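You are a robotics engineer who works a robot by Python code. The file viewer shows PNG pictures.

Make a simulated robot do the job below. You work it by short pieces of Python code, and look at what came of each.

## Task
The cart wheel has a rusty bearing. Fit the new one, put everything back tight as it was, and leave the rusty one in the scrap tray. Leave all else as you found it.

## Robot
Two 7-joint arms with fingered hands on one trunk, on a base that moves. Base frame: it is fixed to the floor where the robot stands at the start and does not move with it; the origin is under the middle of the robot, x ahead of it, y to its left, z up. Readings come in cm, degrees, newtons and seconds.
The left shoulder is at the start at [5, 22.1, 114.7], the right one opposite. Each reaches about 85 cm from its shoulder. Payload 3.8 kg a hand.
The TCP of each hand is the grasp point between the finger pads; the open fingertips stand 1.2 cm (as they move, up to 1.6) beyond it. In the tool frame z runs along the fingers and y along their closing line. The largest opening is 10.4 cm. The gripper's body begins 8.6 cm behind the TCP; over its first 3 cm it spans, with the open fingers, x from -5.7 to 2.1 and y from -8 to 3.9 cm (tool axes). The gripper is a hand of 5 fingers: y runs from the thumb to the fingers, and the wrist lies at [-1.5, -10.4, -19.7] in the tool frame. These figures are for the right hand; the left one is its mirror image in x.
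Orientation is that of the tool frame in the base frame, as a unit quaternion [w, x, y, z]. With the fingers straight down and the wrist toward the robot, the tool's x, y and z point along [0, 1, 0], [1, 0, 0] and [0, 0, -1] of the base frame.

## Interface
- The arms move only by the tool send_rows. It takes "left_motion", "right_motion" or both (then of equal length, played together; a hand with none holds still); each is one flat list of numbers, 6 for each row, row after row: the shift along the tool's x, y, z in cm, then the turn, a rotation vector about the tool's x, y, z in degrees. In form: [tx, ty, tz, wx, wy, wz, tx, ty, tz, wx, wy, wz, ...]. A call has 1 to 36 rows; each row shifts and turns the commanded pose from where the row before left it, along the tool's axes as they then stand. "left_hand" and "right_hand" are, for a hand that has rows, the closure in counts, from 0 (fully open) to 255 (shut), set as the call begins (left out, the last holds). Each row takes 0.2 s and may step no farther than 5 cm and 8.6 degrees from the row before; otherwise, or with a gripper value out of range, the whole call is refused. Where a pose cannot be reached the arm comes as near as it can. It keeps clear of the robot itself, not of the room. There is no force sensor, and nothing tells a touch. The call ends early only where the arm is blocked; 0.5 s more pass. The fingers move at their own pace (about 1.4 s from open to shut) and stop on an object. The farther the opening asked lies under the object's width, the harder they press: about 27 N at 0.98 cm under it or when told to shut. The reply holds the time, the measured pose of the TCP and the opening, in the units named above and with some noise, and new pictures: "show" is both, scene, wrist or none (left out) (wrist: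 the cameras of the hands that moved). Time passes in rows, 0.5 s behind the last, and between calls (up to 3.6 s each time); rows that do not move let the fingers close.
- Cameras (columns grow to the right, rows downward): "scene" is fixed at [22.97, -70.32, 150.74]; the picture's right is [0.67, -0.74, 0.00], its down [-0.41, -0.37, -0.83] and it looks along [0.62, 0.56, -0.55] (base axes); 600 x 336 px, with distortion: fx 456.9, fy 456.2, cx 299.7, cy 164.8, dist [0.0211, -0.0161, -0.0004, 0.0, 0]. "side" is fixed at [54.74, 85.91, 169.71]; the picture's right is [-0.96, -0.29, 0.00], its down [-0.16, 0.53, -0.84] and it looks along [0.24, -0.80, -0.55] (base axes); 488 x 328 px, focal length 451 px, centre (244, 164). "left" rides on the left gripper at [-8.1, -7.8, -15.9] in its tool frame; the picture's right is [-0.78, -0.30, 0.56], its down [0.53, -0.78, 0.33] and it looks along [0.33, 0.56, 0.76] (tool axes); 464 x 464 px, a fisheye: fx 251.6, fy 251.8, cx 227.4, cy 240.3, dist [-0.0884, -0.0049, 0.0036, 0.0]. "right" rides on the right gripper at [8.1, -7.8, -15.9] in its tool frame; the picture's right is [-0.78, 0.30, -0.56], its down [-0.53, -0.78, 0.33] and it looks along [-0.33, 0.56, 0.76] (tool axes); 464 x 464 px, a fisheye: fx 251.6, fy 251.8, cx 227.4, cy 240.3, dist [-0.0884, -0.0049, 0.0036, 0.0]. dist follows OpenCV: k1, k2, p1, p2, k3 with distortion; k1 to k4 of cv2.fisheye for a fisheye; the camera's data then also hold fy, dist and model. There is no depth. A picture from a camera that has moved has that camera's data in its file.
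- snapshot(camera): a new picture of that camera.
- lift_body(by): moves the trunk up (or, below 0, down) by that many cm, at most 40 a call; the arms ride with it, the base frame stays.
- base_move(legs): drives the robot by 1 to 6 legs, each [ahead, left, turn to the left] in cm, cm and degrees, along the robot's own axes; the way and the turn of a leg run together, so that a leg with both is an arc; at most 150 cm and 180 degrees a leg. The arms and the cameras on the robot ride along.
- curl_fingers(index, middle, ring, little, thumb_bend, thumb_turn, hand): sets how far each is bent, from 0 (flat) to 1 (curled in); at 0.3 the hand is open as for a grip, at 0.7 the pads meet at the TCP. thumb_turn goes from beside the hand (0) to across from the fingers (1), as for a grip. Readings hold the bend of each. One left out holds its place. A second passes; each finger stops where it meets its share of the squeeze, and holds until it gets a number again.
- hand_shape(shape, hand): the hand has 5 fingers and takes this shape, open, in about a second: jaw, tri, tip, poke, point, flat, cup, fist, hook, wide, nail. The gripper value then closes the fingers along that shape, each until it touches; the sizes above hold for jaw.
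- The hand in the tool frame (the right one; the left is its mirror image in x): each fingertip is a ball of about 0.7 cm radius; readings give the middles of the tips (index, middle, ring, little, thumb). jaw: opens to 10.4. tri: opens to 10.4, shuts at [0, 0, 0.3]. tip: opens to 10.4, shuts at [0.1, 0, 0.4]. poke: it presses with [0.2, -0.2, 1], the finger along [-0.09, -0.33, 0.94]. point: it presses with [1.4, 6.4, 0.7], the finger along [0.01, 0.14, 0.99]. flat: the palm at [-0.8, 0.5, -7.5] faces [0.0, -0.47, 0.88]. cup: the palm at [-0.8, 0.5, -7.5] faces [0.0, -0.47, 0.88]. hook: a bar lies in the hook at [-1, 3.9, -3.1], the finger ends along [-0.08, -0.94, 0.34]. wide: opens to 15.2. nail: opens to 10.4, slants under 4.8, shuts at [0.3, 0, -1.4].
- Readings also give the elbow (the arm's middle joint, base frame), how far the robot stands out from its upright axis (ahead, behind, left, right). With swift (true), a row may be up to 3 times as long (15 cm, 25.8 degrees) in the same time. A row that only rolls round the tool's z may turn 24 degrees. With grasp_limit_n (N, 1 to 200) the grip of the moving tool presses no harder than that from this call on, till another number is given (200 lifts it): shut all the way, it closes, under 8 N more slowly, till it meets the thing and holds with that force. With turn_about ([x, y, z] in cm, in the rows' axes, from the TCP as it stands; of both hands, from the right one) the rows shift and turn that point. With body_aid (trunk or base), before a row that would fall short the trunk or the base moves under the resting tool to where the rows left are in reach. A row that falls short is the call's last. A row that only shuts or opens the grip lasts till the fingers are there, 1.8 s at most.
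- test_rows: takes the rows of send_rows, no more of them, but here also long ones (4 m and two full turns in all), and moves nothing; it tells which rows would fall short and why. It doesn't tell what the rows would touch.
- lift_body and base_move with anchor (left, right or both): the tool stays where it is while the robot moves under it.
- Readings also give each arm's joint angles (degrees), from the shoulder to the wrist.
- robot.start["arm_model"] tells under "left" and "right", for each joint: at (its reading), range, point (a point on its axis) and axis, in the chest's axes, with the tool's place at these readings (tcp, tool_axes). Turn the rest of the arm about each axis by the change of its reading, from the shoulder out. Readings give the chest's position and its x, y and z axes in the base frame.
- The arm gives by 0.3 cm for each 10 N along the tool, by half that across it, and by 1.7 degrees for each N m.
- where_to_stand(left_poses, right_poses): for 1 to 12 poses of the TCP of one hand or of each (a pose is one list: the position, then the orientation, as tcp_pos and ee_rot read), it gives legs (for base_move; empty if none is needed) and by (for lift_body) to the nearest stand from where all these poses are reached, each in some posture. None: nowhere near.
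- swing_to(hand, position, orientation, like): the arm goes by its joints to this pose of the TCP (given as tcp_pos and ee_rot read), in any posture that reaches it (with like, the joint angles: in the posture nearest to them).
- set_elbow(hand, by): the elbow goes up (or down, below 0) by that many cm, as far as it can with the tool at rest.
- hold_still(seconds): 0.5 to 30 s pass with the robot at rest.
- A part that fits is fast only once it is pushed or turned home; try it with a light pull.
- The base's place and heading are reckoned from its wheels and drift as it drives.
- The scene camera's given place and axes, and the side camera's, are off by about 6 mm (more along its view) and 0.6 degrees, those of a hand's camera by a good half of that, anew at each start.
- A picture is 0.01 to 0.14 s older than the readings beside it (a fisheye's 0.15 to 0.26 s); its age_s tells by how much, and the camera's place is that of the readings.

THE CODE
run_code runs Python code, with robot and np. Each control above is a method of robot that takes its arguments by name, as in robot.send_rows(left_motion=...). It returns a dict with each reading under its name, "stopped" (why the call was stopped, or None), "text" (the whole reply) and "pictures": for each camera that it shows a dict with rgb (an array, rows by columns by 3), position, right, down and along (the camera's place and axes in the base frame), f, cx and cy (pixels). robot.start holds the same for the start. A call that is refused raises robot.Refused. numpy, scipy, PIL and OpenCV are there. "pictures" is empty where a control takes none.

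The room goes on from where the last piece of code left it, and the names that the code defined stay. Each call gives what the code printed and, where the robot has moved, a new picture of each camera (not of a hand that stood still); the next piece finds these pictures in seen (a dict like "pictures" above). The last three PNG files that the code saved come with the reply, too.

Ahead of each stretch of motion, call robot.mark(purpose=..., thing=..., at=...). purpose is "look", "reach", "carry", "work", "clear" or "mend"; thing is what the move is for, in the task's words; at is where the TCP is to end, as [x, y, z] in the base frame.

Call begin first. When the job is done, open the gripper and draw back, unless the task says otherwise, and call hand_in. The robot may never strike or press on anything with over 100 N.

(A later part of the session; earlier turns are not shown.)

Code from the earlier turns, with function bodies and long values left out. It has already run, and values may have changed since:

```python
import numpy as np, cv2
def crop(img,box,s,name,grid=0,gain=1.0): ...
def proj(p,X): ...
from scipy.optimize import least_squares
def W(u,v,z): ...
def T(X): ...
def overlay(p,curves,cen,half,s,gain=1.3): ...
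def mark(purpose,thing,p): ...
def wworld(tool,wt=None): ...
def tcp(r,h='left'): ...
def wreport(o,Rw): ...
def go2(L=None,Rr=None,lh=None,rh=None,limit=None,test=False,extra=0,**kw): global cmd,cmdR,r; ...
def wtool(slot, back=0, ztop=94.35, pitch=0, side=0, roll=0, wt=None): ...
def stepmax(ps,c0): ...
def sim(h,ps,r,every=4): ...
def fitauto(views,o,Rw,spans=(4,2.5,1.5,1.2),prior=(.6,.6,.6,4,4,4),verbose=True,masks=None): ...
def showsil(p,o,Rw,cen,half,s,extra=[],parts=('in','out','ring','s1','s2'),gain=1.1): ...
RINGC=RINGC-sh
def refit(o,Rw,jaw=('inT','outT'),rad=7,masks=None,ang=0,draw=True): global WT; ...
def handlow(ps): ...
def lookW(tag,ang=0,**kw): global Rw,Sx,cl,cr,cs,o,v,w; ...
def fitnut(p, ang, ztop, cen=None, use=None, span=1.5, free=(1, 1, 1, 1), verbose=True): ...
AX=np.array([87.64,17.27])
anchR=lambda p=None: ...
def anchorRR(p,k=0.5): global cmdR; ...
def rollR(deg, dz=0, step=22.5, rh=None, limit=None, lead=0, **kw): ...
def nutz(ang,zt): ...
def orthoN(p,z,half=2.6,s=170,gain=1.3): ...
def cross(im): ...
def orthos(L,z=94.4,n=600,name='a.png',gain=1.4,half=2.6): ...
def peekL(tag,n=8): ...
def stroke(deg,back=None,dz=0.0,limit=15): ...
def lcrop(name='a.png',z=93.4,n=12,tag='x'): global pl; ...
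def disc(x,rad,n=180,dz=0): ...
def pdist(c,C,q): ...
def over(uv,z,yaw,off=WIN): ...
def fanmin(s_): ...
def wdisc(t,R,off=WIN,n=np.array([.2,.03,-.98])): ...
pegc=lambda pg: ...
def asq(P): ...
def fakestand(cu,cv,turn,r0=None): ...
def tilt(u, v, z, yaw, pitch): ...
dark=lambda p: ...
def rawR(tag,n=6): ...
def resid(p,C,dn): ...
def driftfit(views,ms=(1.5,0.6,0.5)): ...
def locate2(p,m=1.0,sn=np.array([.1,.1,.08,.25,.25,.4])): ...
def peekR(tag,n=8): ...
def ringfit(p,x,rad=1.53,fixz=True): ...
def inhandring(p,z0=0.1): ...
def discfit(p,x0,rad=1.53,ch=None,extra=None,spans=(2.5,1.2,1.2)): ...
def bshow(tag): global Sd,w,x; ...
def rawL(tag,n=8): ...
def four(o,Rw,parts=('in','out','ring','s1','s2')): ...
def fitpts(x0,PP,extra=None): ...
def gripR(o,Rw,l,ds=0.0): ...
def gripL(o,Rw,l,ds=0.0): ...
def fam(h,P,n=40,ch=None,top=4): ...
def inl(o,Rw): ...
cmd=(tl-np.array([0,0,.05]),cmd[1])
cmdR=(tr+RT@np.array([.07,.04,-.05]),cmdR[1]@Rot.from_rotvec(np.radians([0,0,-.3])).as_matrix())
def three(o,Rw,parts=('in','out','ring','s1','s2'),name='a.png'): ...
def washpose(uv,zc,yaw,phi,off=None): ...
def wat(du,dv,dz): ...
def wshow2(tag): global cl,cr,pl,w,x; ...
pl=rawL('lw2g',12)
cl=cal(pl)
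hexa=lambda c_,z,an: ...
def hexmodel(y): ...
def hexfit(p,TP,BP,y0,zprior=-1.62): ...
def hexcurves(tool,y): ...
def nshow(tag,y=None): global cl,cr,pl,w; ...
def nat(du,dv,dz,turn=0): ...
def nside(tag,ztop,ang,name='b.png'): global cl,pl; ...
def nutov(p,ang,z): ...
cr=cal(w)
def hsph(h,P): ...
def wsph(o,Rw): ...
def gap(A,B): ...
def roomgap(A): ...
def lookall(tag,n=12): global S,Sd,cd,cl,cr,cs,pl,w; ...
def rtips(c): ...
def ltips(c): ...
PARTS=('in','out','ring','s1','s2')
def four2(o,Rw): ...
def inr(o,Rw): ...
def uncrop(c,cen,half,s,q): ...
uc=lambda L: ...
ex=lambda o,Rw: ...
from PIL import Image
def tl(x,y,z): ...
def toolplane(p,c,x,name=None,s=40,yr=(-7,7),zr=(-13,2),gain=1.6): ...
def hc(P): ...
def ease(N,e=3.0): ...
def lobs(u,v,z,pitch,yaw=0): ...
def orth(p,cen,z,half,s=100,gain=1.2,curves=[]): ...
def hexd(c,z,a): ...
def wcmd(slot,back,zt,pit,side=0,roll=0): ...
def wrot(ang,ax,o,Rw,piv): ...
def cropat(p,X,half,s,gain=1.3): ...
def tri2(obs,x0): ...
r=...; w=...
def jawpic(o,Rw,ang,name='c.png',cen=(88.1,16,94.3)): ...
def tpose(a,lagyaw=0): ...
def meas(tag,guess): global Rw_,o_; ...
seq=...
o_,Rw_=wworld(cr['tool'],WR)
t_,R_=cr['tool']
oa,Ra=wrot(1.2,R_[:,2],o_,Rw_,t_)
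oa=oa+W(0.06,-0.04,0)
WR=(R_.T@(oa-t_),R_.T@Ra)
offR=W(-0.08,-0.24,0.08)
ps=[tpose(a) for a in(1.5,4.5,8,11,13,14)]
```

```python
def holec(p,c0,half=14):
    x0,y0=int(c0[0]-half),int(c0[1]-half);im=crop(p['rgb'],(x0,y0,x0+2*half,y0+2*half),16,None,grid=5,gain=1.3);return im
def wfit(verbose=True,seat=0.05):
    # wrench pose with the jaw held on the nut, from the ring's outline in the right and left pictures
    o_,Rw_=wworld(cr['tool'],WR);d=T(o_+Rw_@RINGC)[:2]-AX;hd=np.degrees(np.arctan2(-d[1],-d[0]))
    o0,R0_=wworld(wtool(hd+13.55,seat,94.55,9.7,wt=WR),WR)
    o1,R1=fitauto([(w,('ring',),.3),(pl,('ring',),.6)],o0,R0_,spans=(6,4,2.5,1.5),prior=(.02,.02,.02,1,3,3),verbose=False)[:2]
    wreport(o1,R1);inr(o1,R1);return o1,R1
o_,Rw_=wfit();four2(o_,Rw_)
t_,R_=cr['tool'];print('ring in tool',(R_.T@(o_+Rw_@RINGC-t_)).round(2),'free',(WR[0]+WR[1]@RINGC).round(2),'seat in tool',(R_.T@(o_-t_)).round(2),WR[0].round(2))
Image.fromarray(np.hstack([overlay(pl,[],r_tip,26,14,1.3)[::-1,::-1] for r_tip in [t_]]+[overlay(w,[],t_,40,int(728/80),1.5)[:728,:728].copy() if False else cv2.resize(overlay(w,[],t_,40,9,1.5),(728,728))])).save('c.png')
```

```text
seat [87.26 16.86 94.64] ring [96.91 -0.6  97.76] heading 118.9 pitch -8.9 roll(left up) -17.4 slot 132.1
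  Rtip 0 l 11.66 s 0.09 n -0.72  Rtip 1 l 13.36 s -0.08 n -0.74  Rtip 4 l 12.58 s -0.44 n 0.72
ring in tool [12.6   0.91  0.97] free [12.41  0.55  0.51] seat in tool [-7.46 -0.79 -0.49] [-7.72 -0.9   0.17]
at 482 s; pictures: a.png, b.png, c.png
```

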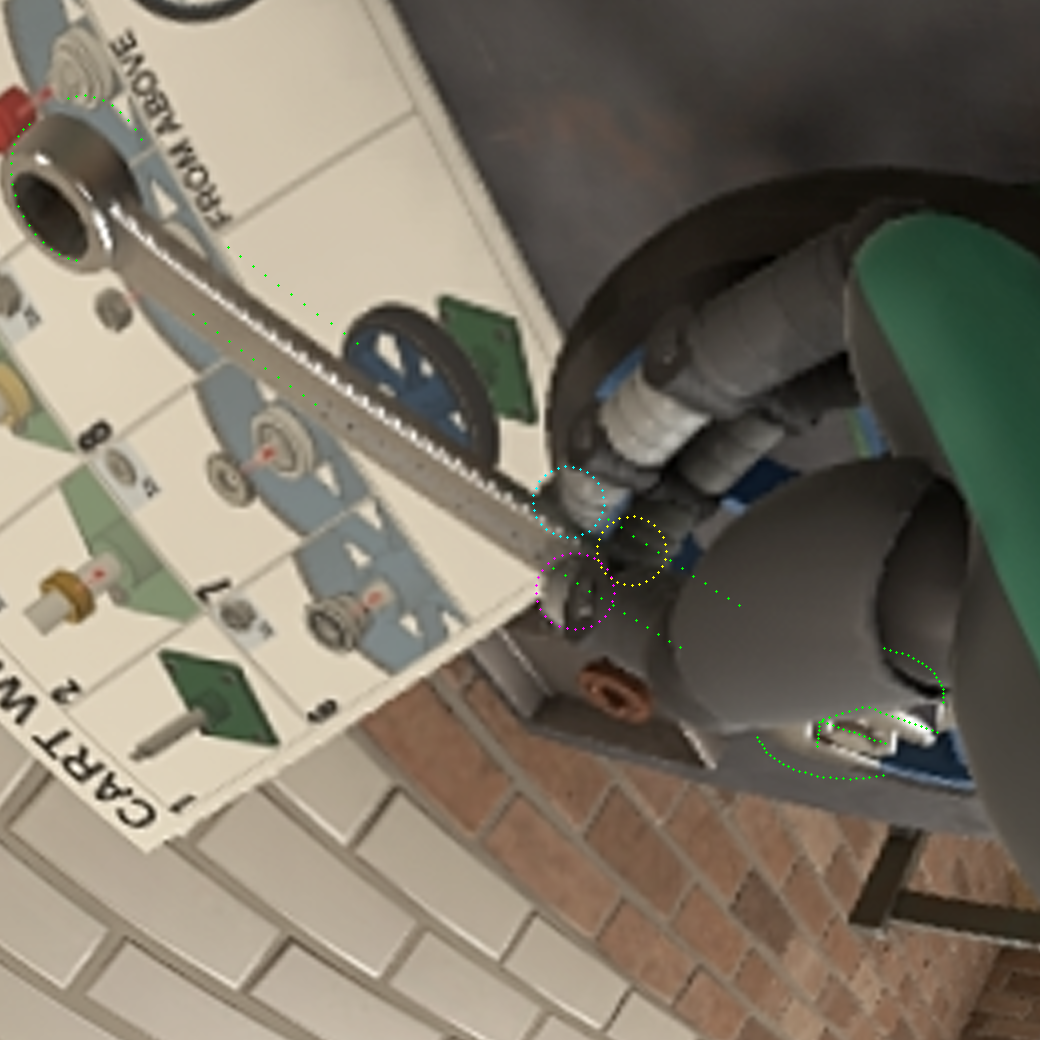

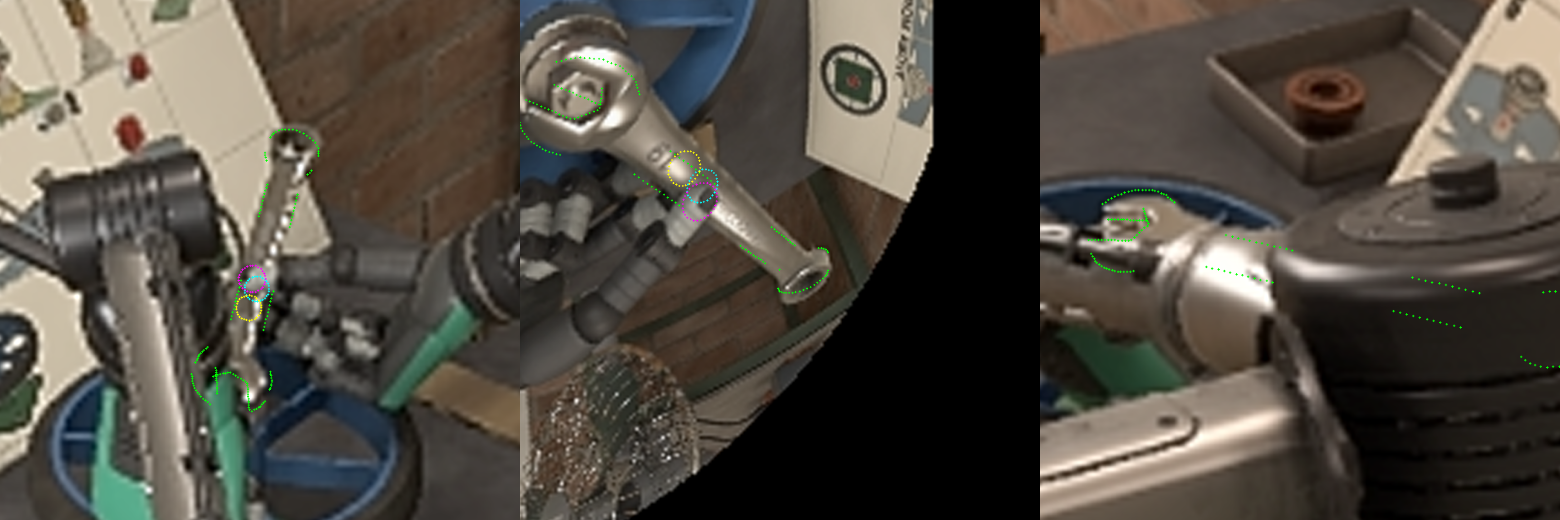

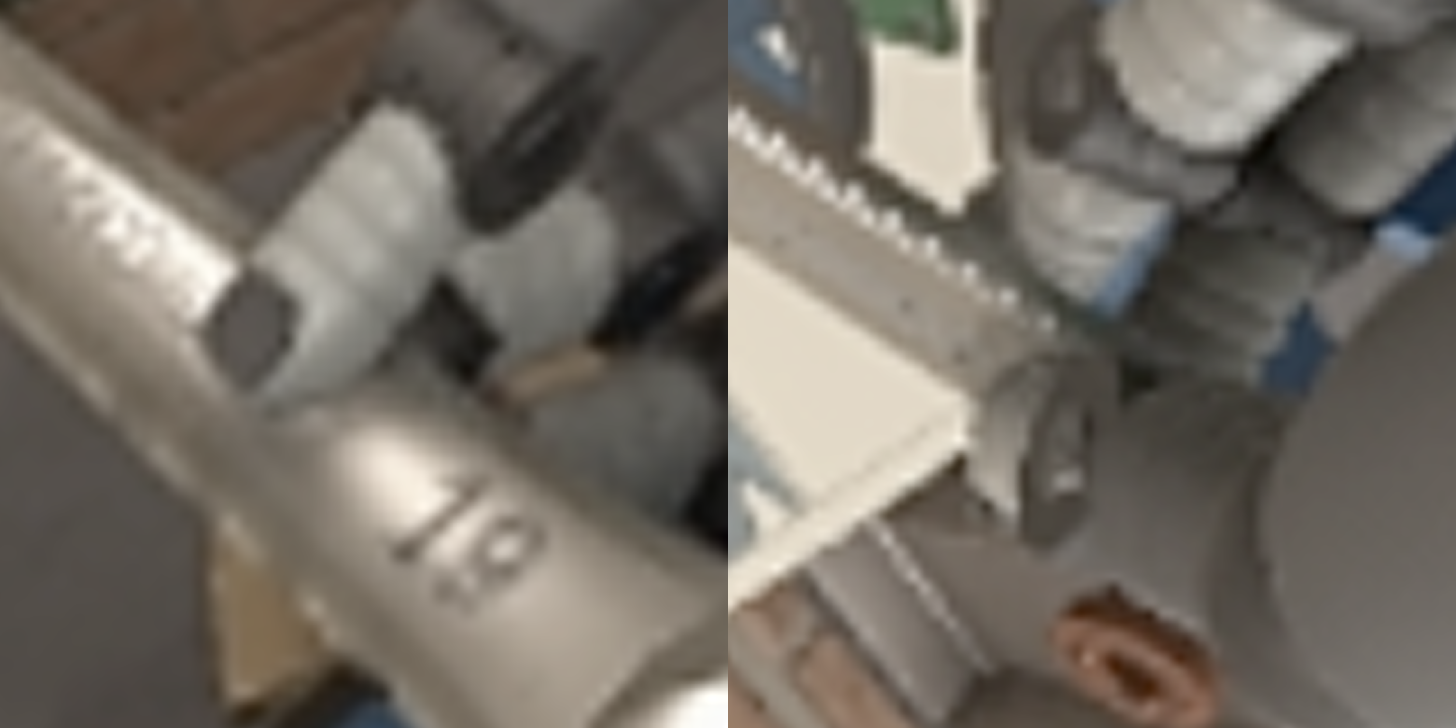

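```python
def blob(p,uv0,half=13,it=2):
    g=cv2.resize(p['rgb'].mean(2).astype(np.float32),None,fx=4,fy=4,interpolation=cv2.INTER_CUBIC);c=(np.array(uv0)+.5)*4-.5
    x0,y0=int(c[0]-half*4),int(c[1]-half*4);a=g[y0:y0+half*8,x0:x0+half*8];th=(np.percentile(a,8)+np.percentile(a,60))/2
    n,lab,st,cen=cv2.connectedComponentsWithStats((a<th).astype(np.uint8));k=1+np.argmin([np.linalg.norm(cen[i]-half*4)+(st[i,4]<200)*1e3 for i in range(1,n)])
    return (cen[k]+[x0,y0]+.5)/4-.5,st[k,4]/16
def wfit2(uv=None,zt=94.55):
    t_,R_=cr['tool'];o0,R0_=wworld(cr['tool'],WR);H=RINGC+[0,0,0.15]
    if uv is None:uv,ar=blob(w,proj(cr,(o0+R0_@H)[None])[0]+[-2,3])
    f=lambda x:wworld(wtool(x[0],0.06,zt,x[1],wt=WR),WR)
    d=T(o0+R0_@RINGC)[:2]-AX;s=least_squares(lambda x:proj(cr,(f(x)[0]+f(x)[1]@H)[None])[0]-uv,[np.degrees(np.arctan2(-d[1],-d[0]))+13.5,10])
    o1,R1=f(s.x);print('hole px',np.round(uv,1),'free',proj(cr,(o0+R0_@H)[None])[0].round(1));wreport(o1,R1);inr(o1,R1);return o1,R1
o_,Rw_=wfit2();four2(o_,Rw_)
Image.fromarray(holec(w,(85,197),18)).save('c.png')
```

```text
hole px [ 83.2 201.3] free [ 85.8 197.5]
seat [87.68 17.22 94.55] ring [96.74 -0.42 98.28] heading 117.2 pitch -10.6 roll(left up) -2.6 slot 131.0
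  Rtip 0 l 11.55 s 0.07 n -0.89  Rtip 1 l 13.26 s -0.04 n -0.80  Rtip 4 l 12.43 s -0.03 n 0.68
at 482 s; pictures: a.png, b.png, c.png
```

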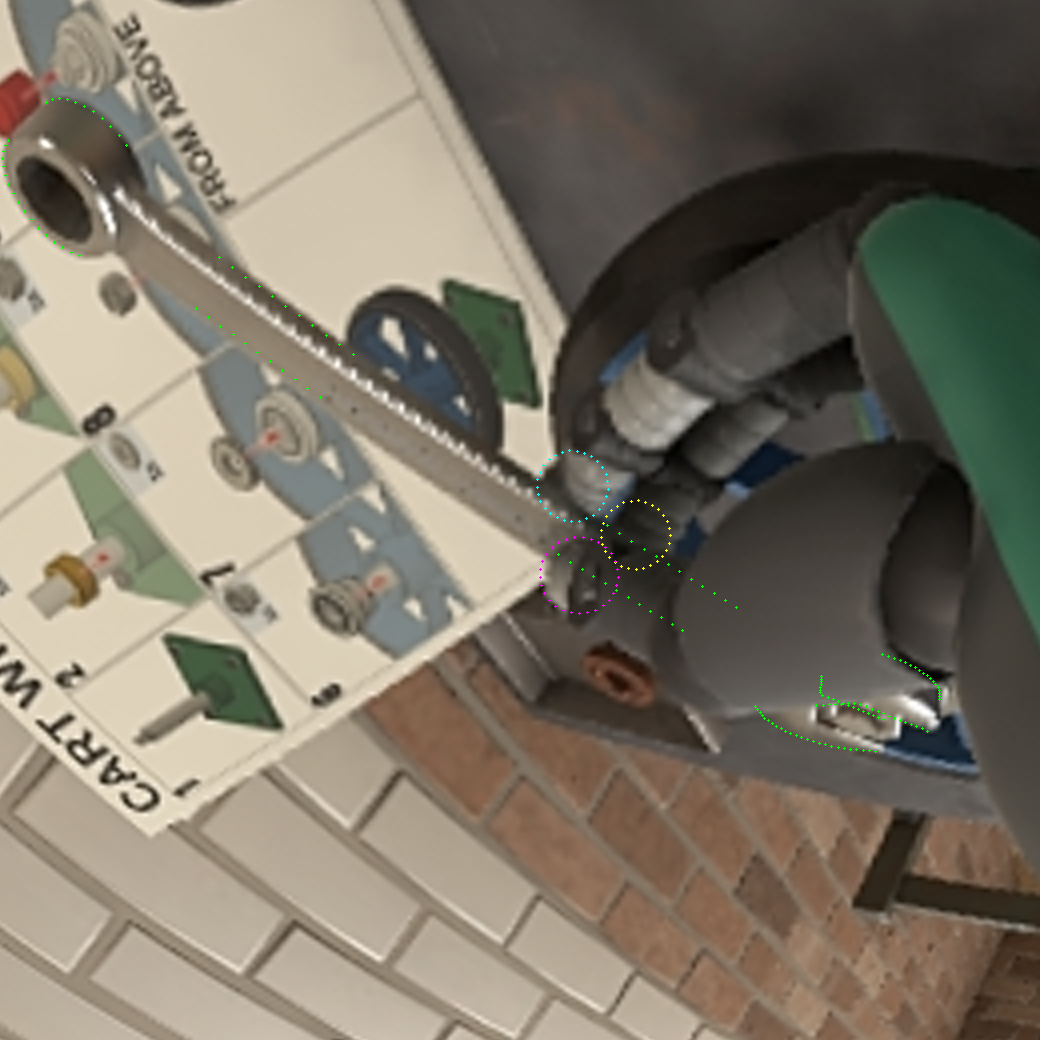

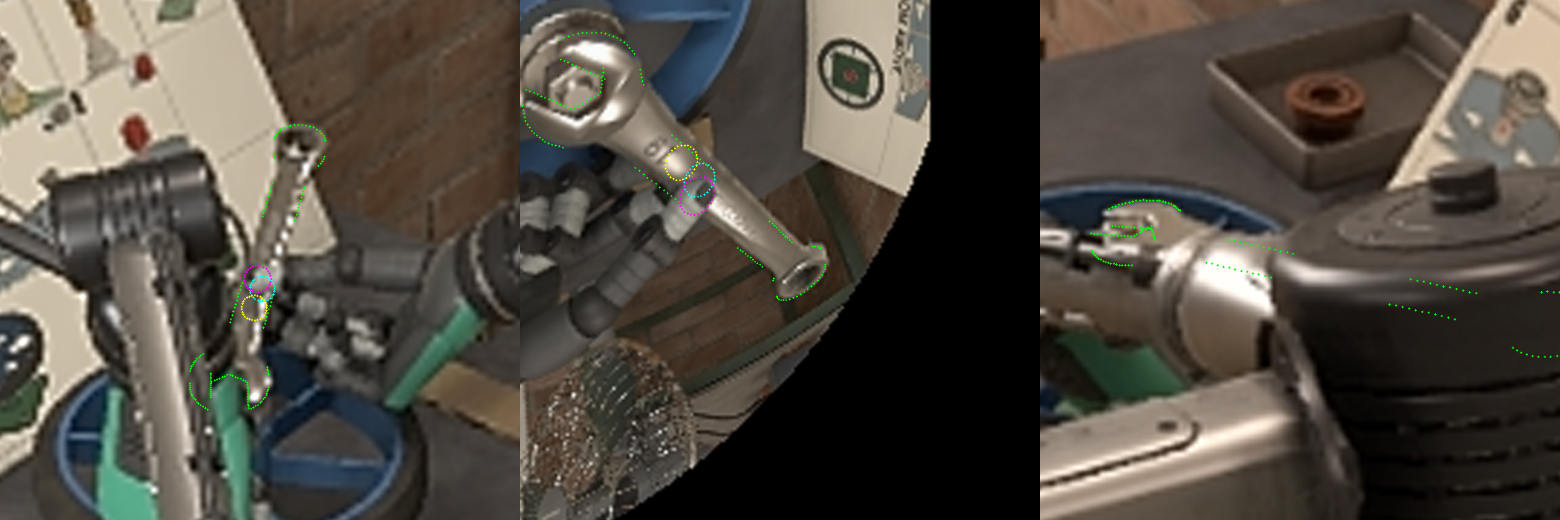

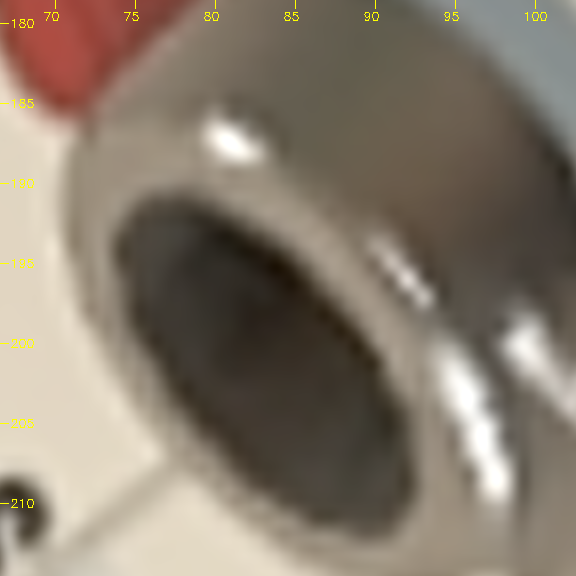

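```python
def meas(tag,guess):
    global o_,Rw_
    lookall(tag);t_,R_=cr['tool'];o_,Rw_=wfit2()
    print('lag in tool axes: cam',(R_.T@(t_-cmdR[0])).round(2),'read',(R_.T@(tcp(r,'right')[0]-cmdR[0])).round(2),'left shift',T(cl['tool'][0]-cmd[0]).round(2))
    a=fitnut(pl,guess,94.33,span=2)[2];four2(o_,Rw_)
    Image.fromarray(np.hstack([showsil(pl,o_,Rw_,W(87.7,16.9,94.3),33,9,[],PARTS)[::-1,::-1],cv2.resize(orth(pl,AX,94.33,2.6,curves=[hexd(AX,94.33,guess)]),(594,594))])).save('c.png')
ps=[tpose(a) for a in(15.5,18,20.5,22.5,23.5)];turned=23.5
mark('work','nut: tighten with the wrench',ps[-1][0]);go2(None,ps);meas('v4',-54)
```

```text
t 482.8 stopped None | tcp(uvz) [89.53 10.07 95.46] yaw -74.5 z [0.969 0.248 0.005] | w 0.0 | q [103.1, 10.6, -112.2, 117.1, 32.3, -87.3, -82.7] elbow [ 75. -21. 118.]
   read-cmd [ 0.12 -0.02  0.  ] [ 0.06 -0.04 -0.09] tips [0.9, 1.01, 0.4] [-0.96, 0.76, 0.35] [-0.07, -0.58, 0.29]
v4 n 25 rim 4 tool [89.66  9.89 95.58] tool-cmd [ 0.24 -0.21  0.12] [ 0.31 -1.15 -0.31]
L tool [80.67 25.88 95.98] -cmd [ 0.17 -0.12 -0.02] 6 44
hole px [ 84.8 199.9] free [ 85.8 197.5]
seat [87.67 17.22 94.55] ring [93.92 -1.65 98.06] heading 108.3 pitch -10.0 roll(left up) -2.4 slot 122.1
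  Rtip 0 l 11.55 s 0.12 n -0.85  Rtip 1 l 13.42 s 0.08 n -0.74  Rtip 4 l 12.63 s 0.11 n 0.67
lag in tool axes: cam [ 0.29 -0.06  0.18] read [0.05 0.01 0.11] left shift [ 0.17 -0.12 -0.02]
nut [87.65 17.27] top 94.39 angle -54.9 res 0.14
at 483 s; pictures: scene, right, side, a.png, b.png, c.png
```

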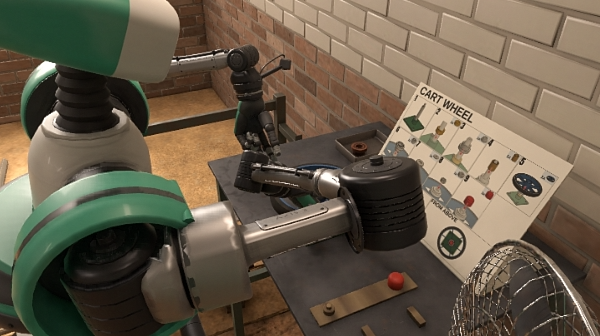

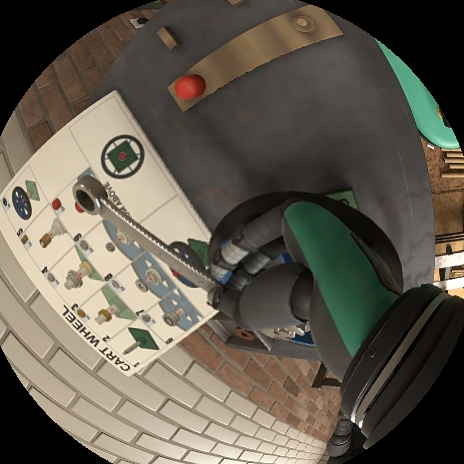

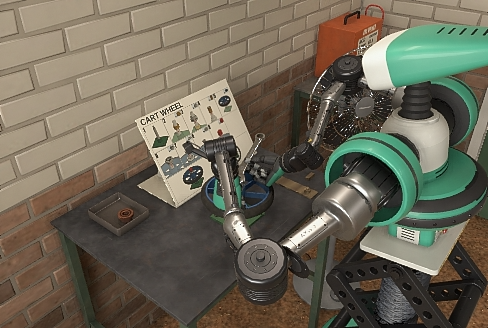

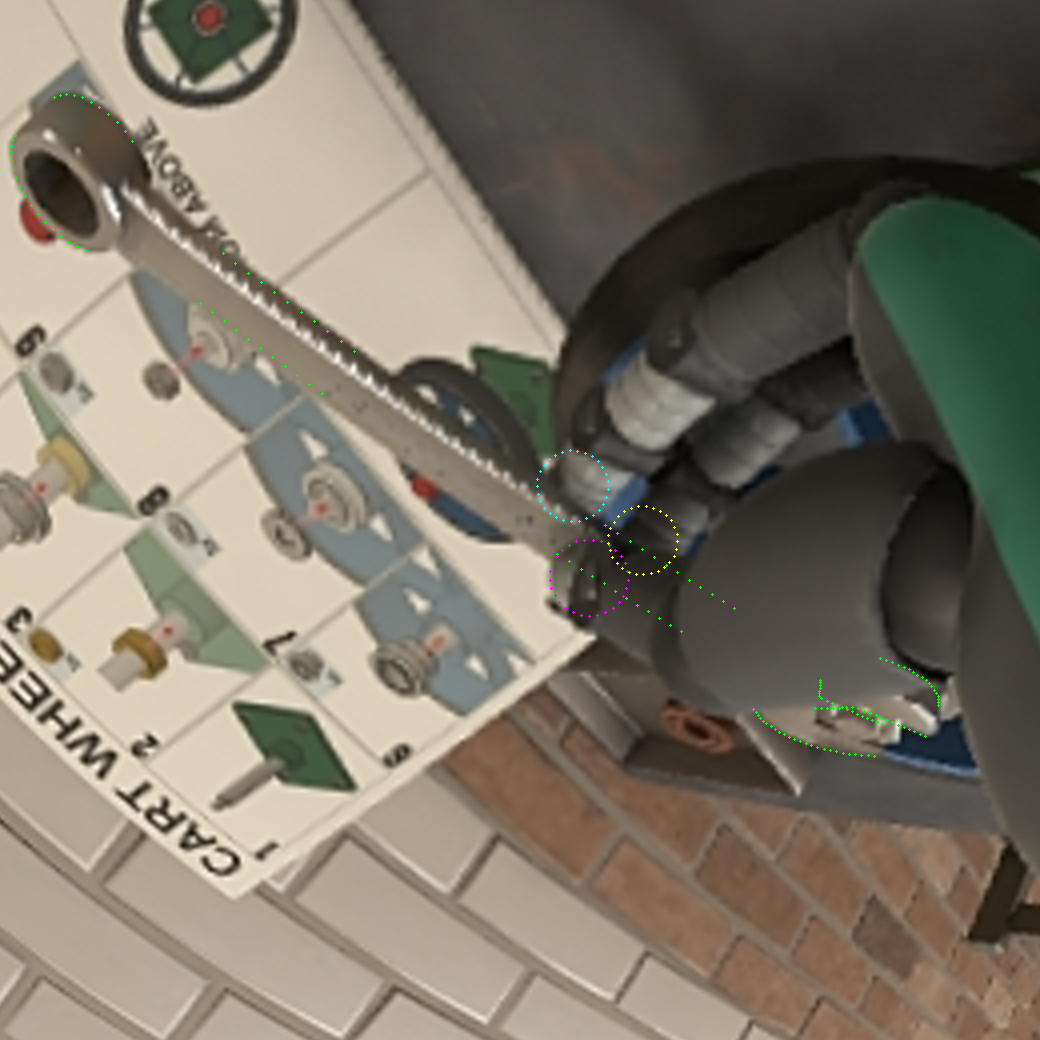

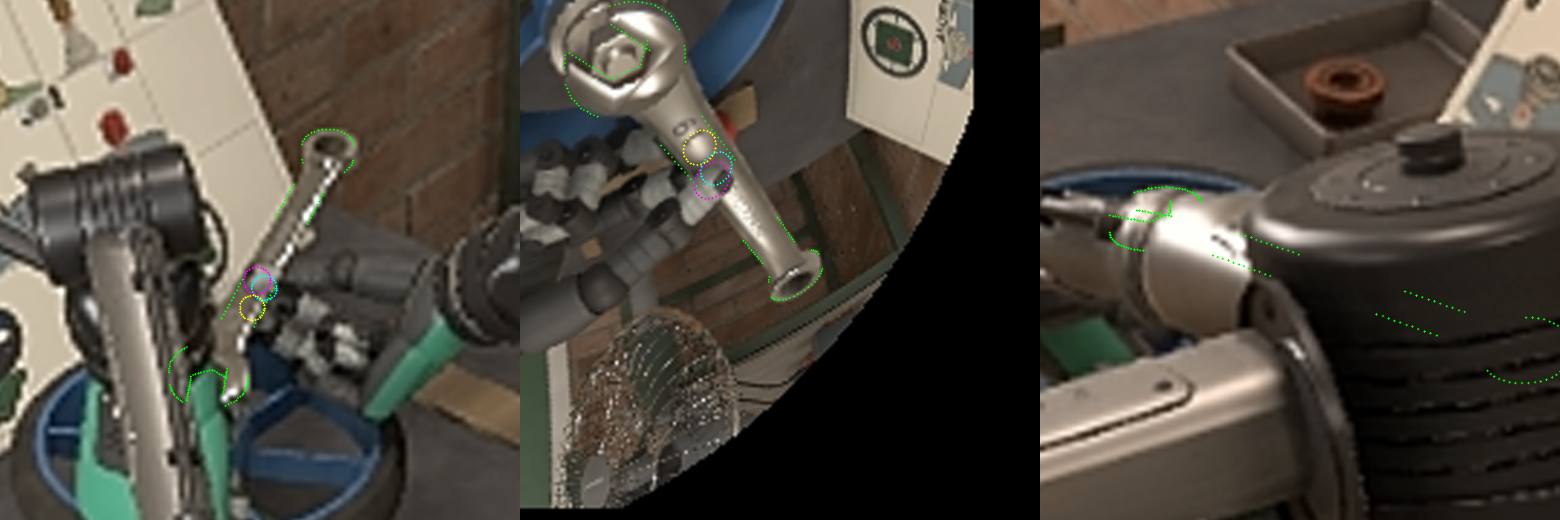

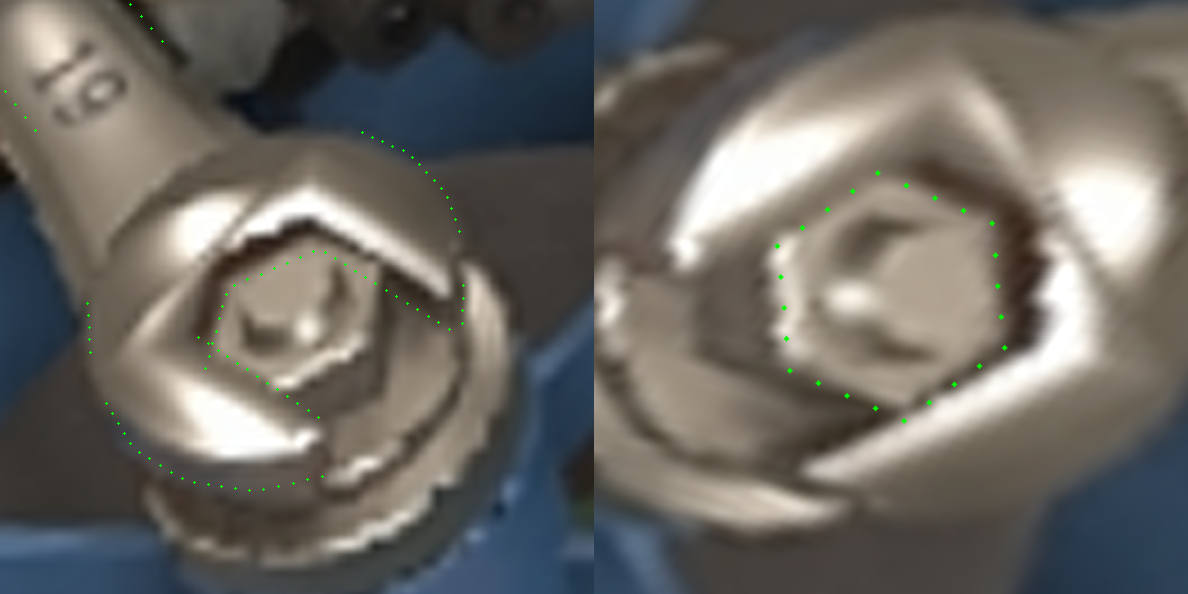

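```python
ps=[tpose(a) for a in(25,27.5,30,31.5)];turned=31.5
mark('work','nut: tighten with the wrench',ps[-1][0]);go2(None,ps);meas('v5',-62)
```

```text
t 484.0 stopped None | tcp(uvz) [88.48 10.   95.64] yaw -81.8 z [0.994 0.113 0.007] | w 0.0 | q [101.0, 5.8, -110.1, 113.9, 35.7, -95.6, -78.3] elbow [ 75. -19. 116.]
   read-cmd [0.11 0.07 0.18] [ 0.22 -0.13  0.07] tips [0.9, 1.01, 0.4] [-0.79, 0.81, 0.4] [0.07, -0.57, 0.28]
v5 n 25 rim 4 tool [88.6   9.77 95.7 ] tool-cmd [ 0.23 -0.16  0.25] [ 0.23 -0.31 -0.21]
L tool [80.66 25.89 95.98] -cmd [ 0.16 -0.11 -0.02] 6 44
hole px [ 82.2 203.1] free [ 85.8 197.5]
seat [87.66 17.22 94.55] ring [91.25 -2.27 98.42] heading 100.4 pitch -11.1 roll(left up) -2.6 slot 114.2
  Rtip 0 l 11.64 s 0.16 n -0.87  Rtip 1 l 13.33 s 0.04 n -0.76  Rtip 4 l 12.56 s 0.14 n 0.67
lag in tool axes: cam [ 0.24 -0.19  0.21] read [-0.01 -0.19  0.12] left shift [ 0.16 -0.11 -0.02]
nut [87.63 17.28] top 94.36 angle -61.3 res 0.23
at 484 s; pictures: scene, right, side, a.png, b.png, c.png
```

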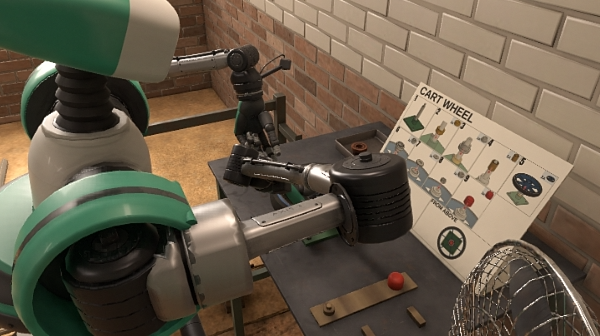

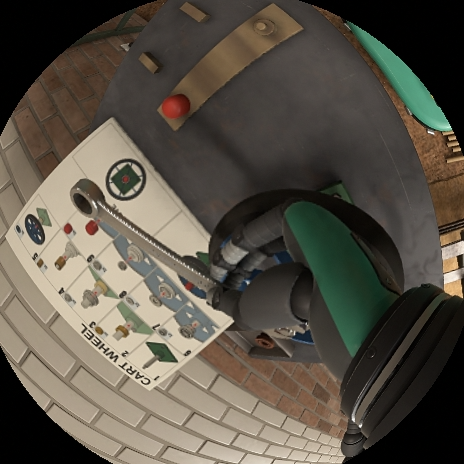

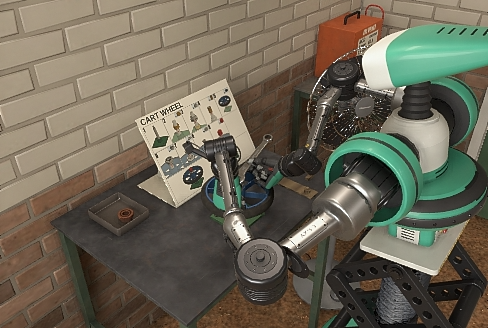

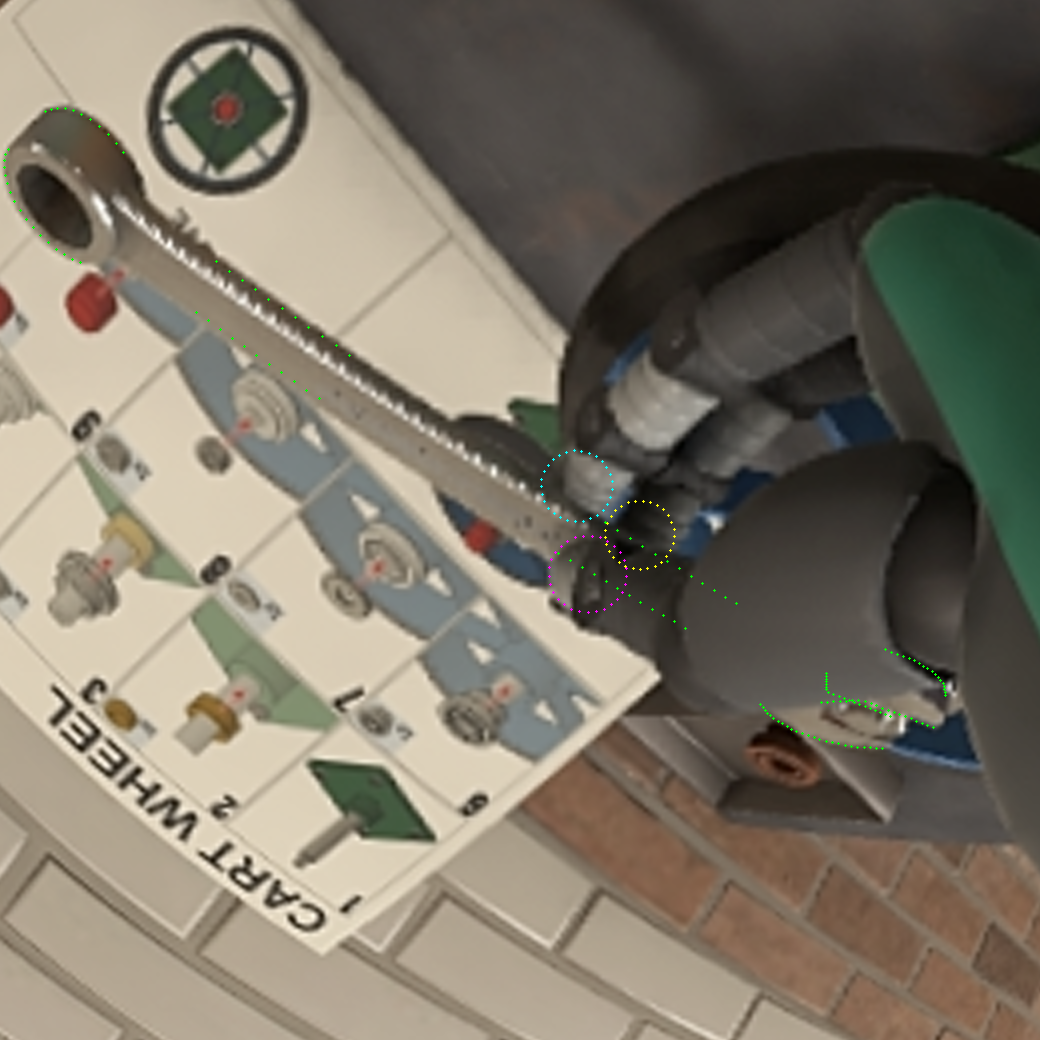

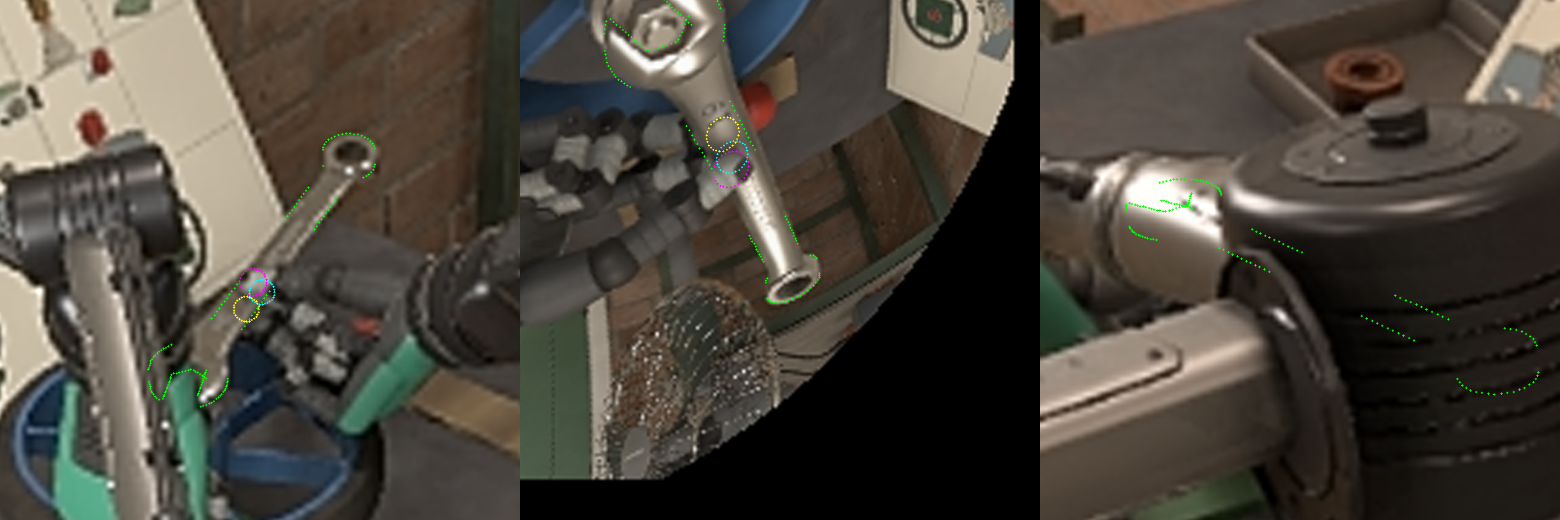

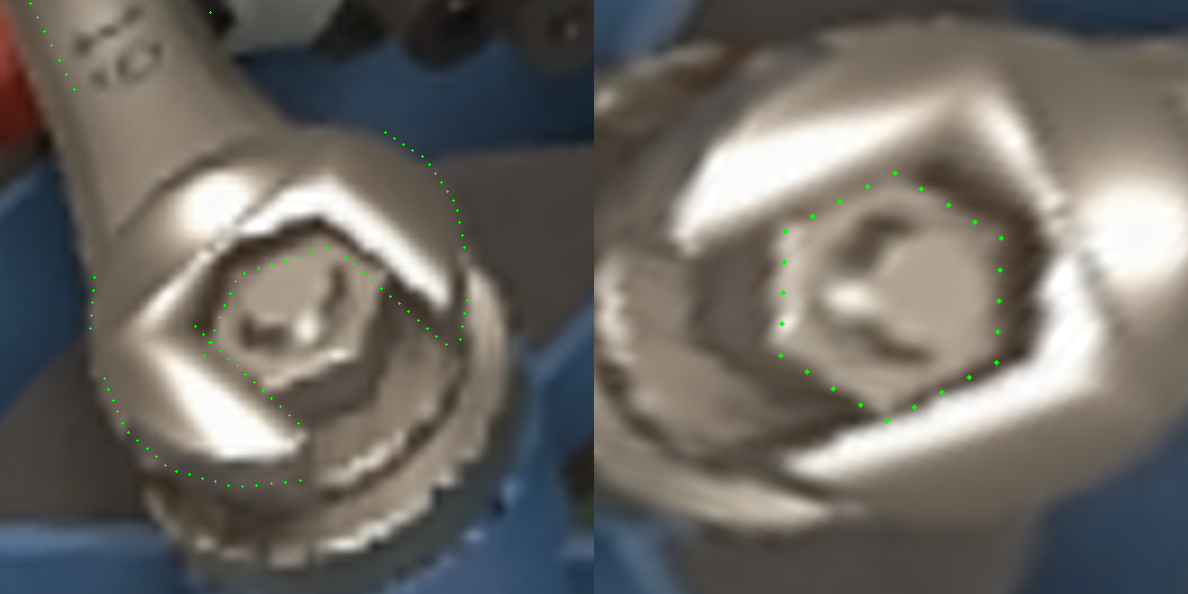

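```python
ps=[tpose(a) for a in(33,35.5,38,40,41)];turned=41
mark('work','nut: tighten with the wrench',ps[-1][0]);go2(None,ps);meas('v6',-71)
```

```text
t 485.4 stopped None | tcp(uvz) [87.27  9.96 95.51] yaw -91.9 z [ 0.999 -0.051  0.004] | w 0.0 | q [98.3, 0.0, -108.4, 108.2, 39.8, -103.7, -73.0] elbow [ 75. -16. 115.]
   read-cmd [0.16 0.03 0.06] [ 0.09 -0.24  0.09] tips [0.9, 1.01, 0.4] [-0.75, 0.69, 0.44] [0.11, -0.69, 0.27]
v6 n 28 rim 3 tool [87.42  9.73 95.72] tool-cmd [ 0.3  -0.2   0.27] [-0.25 -0.17  0.05]
L tool [80.7  25.91 96.08] -cmd [ 0.2  -0.09  0.08] 6 42
hole px [ 82.1 204.2] free [ 85.8 197.5]
seat [87.66 17.21 94.55] ring [88.16 -2.6  98.38] heading 91.5 pitch -11.0 roll(left up) -2.6 slot 105.3
  Rtip 0 l 11.65 s 0.18 n -0.84  Rtip 1 l 13.30 s -0.00 n -0.61  Rtip 4 l 12.53 s 0.14 n 0.82
lag in tool axes: cam [ 0.24 -0.22  0.31] read [-0.02 -0.06  0.16] left shift [ 0.2  -0.09  0.08]
nut [87.73 17.3 ] top 94.32 angle -70.7 res 0.11
at 485 s; pictures: scene, right, side, a.png, b.png, c.png
```

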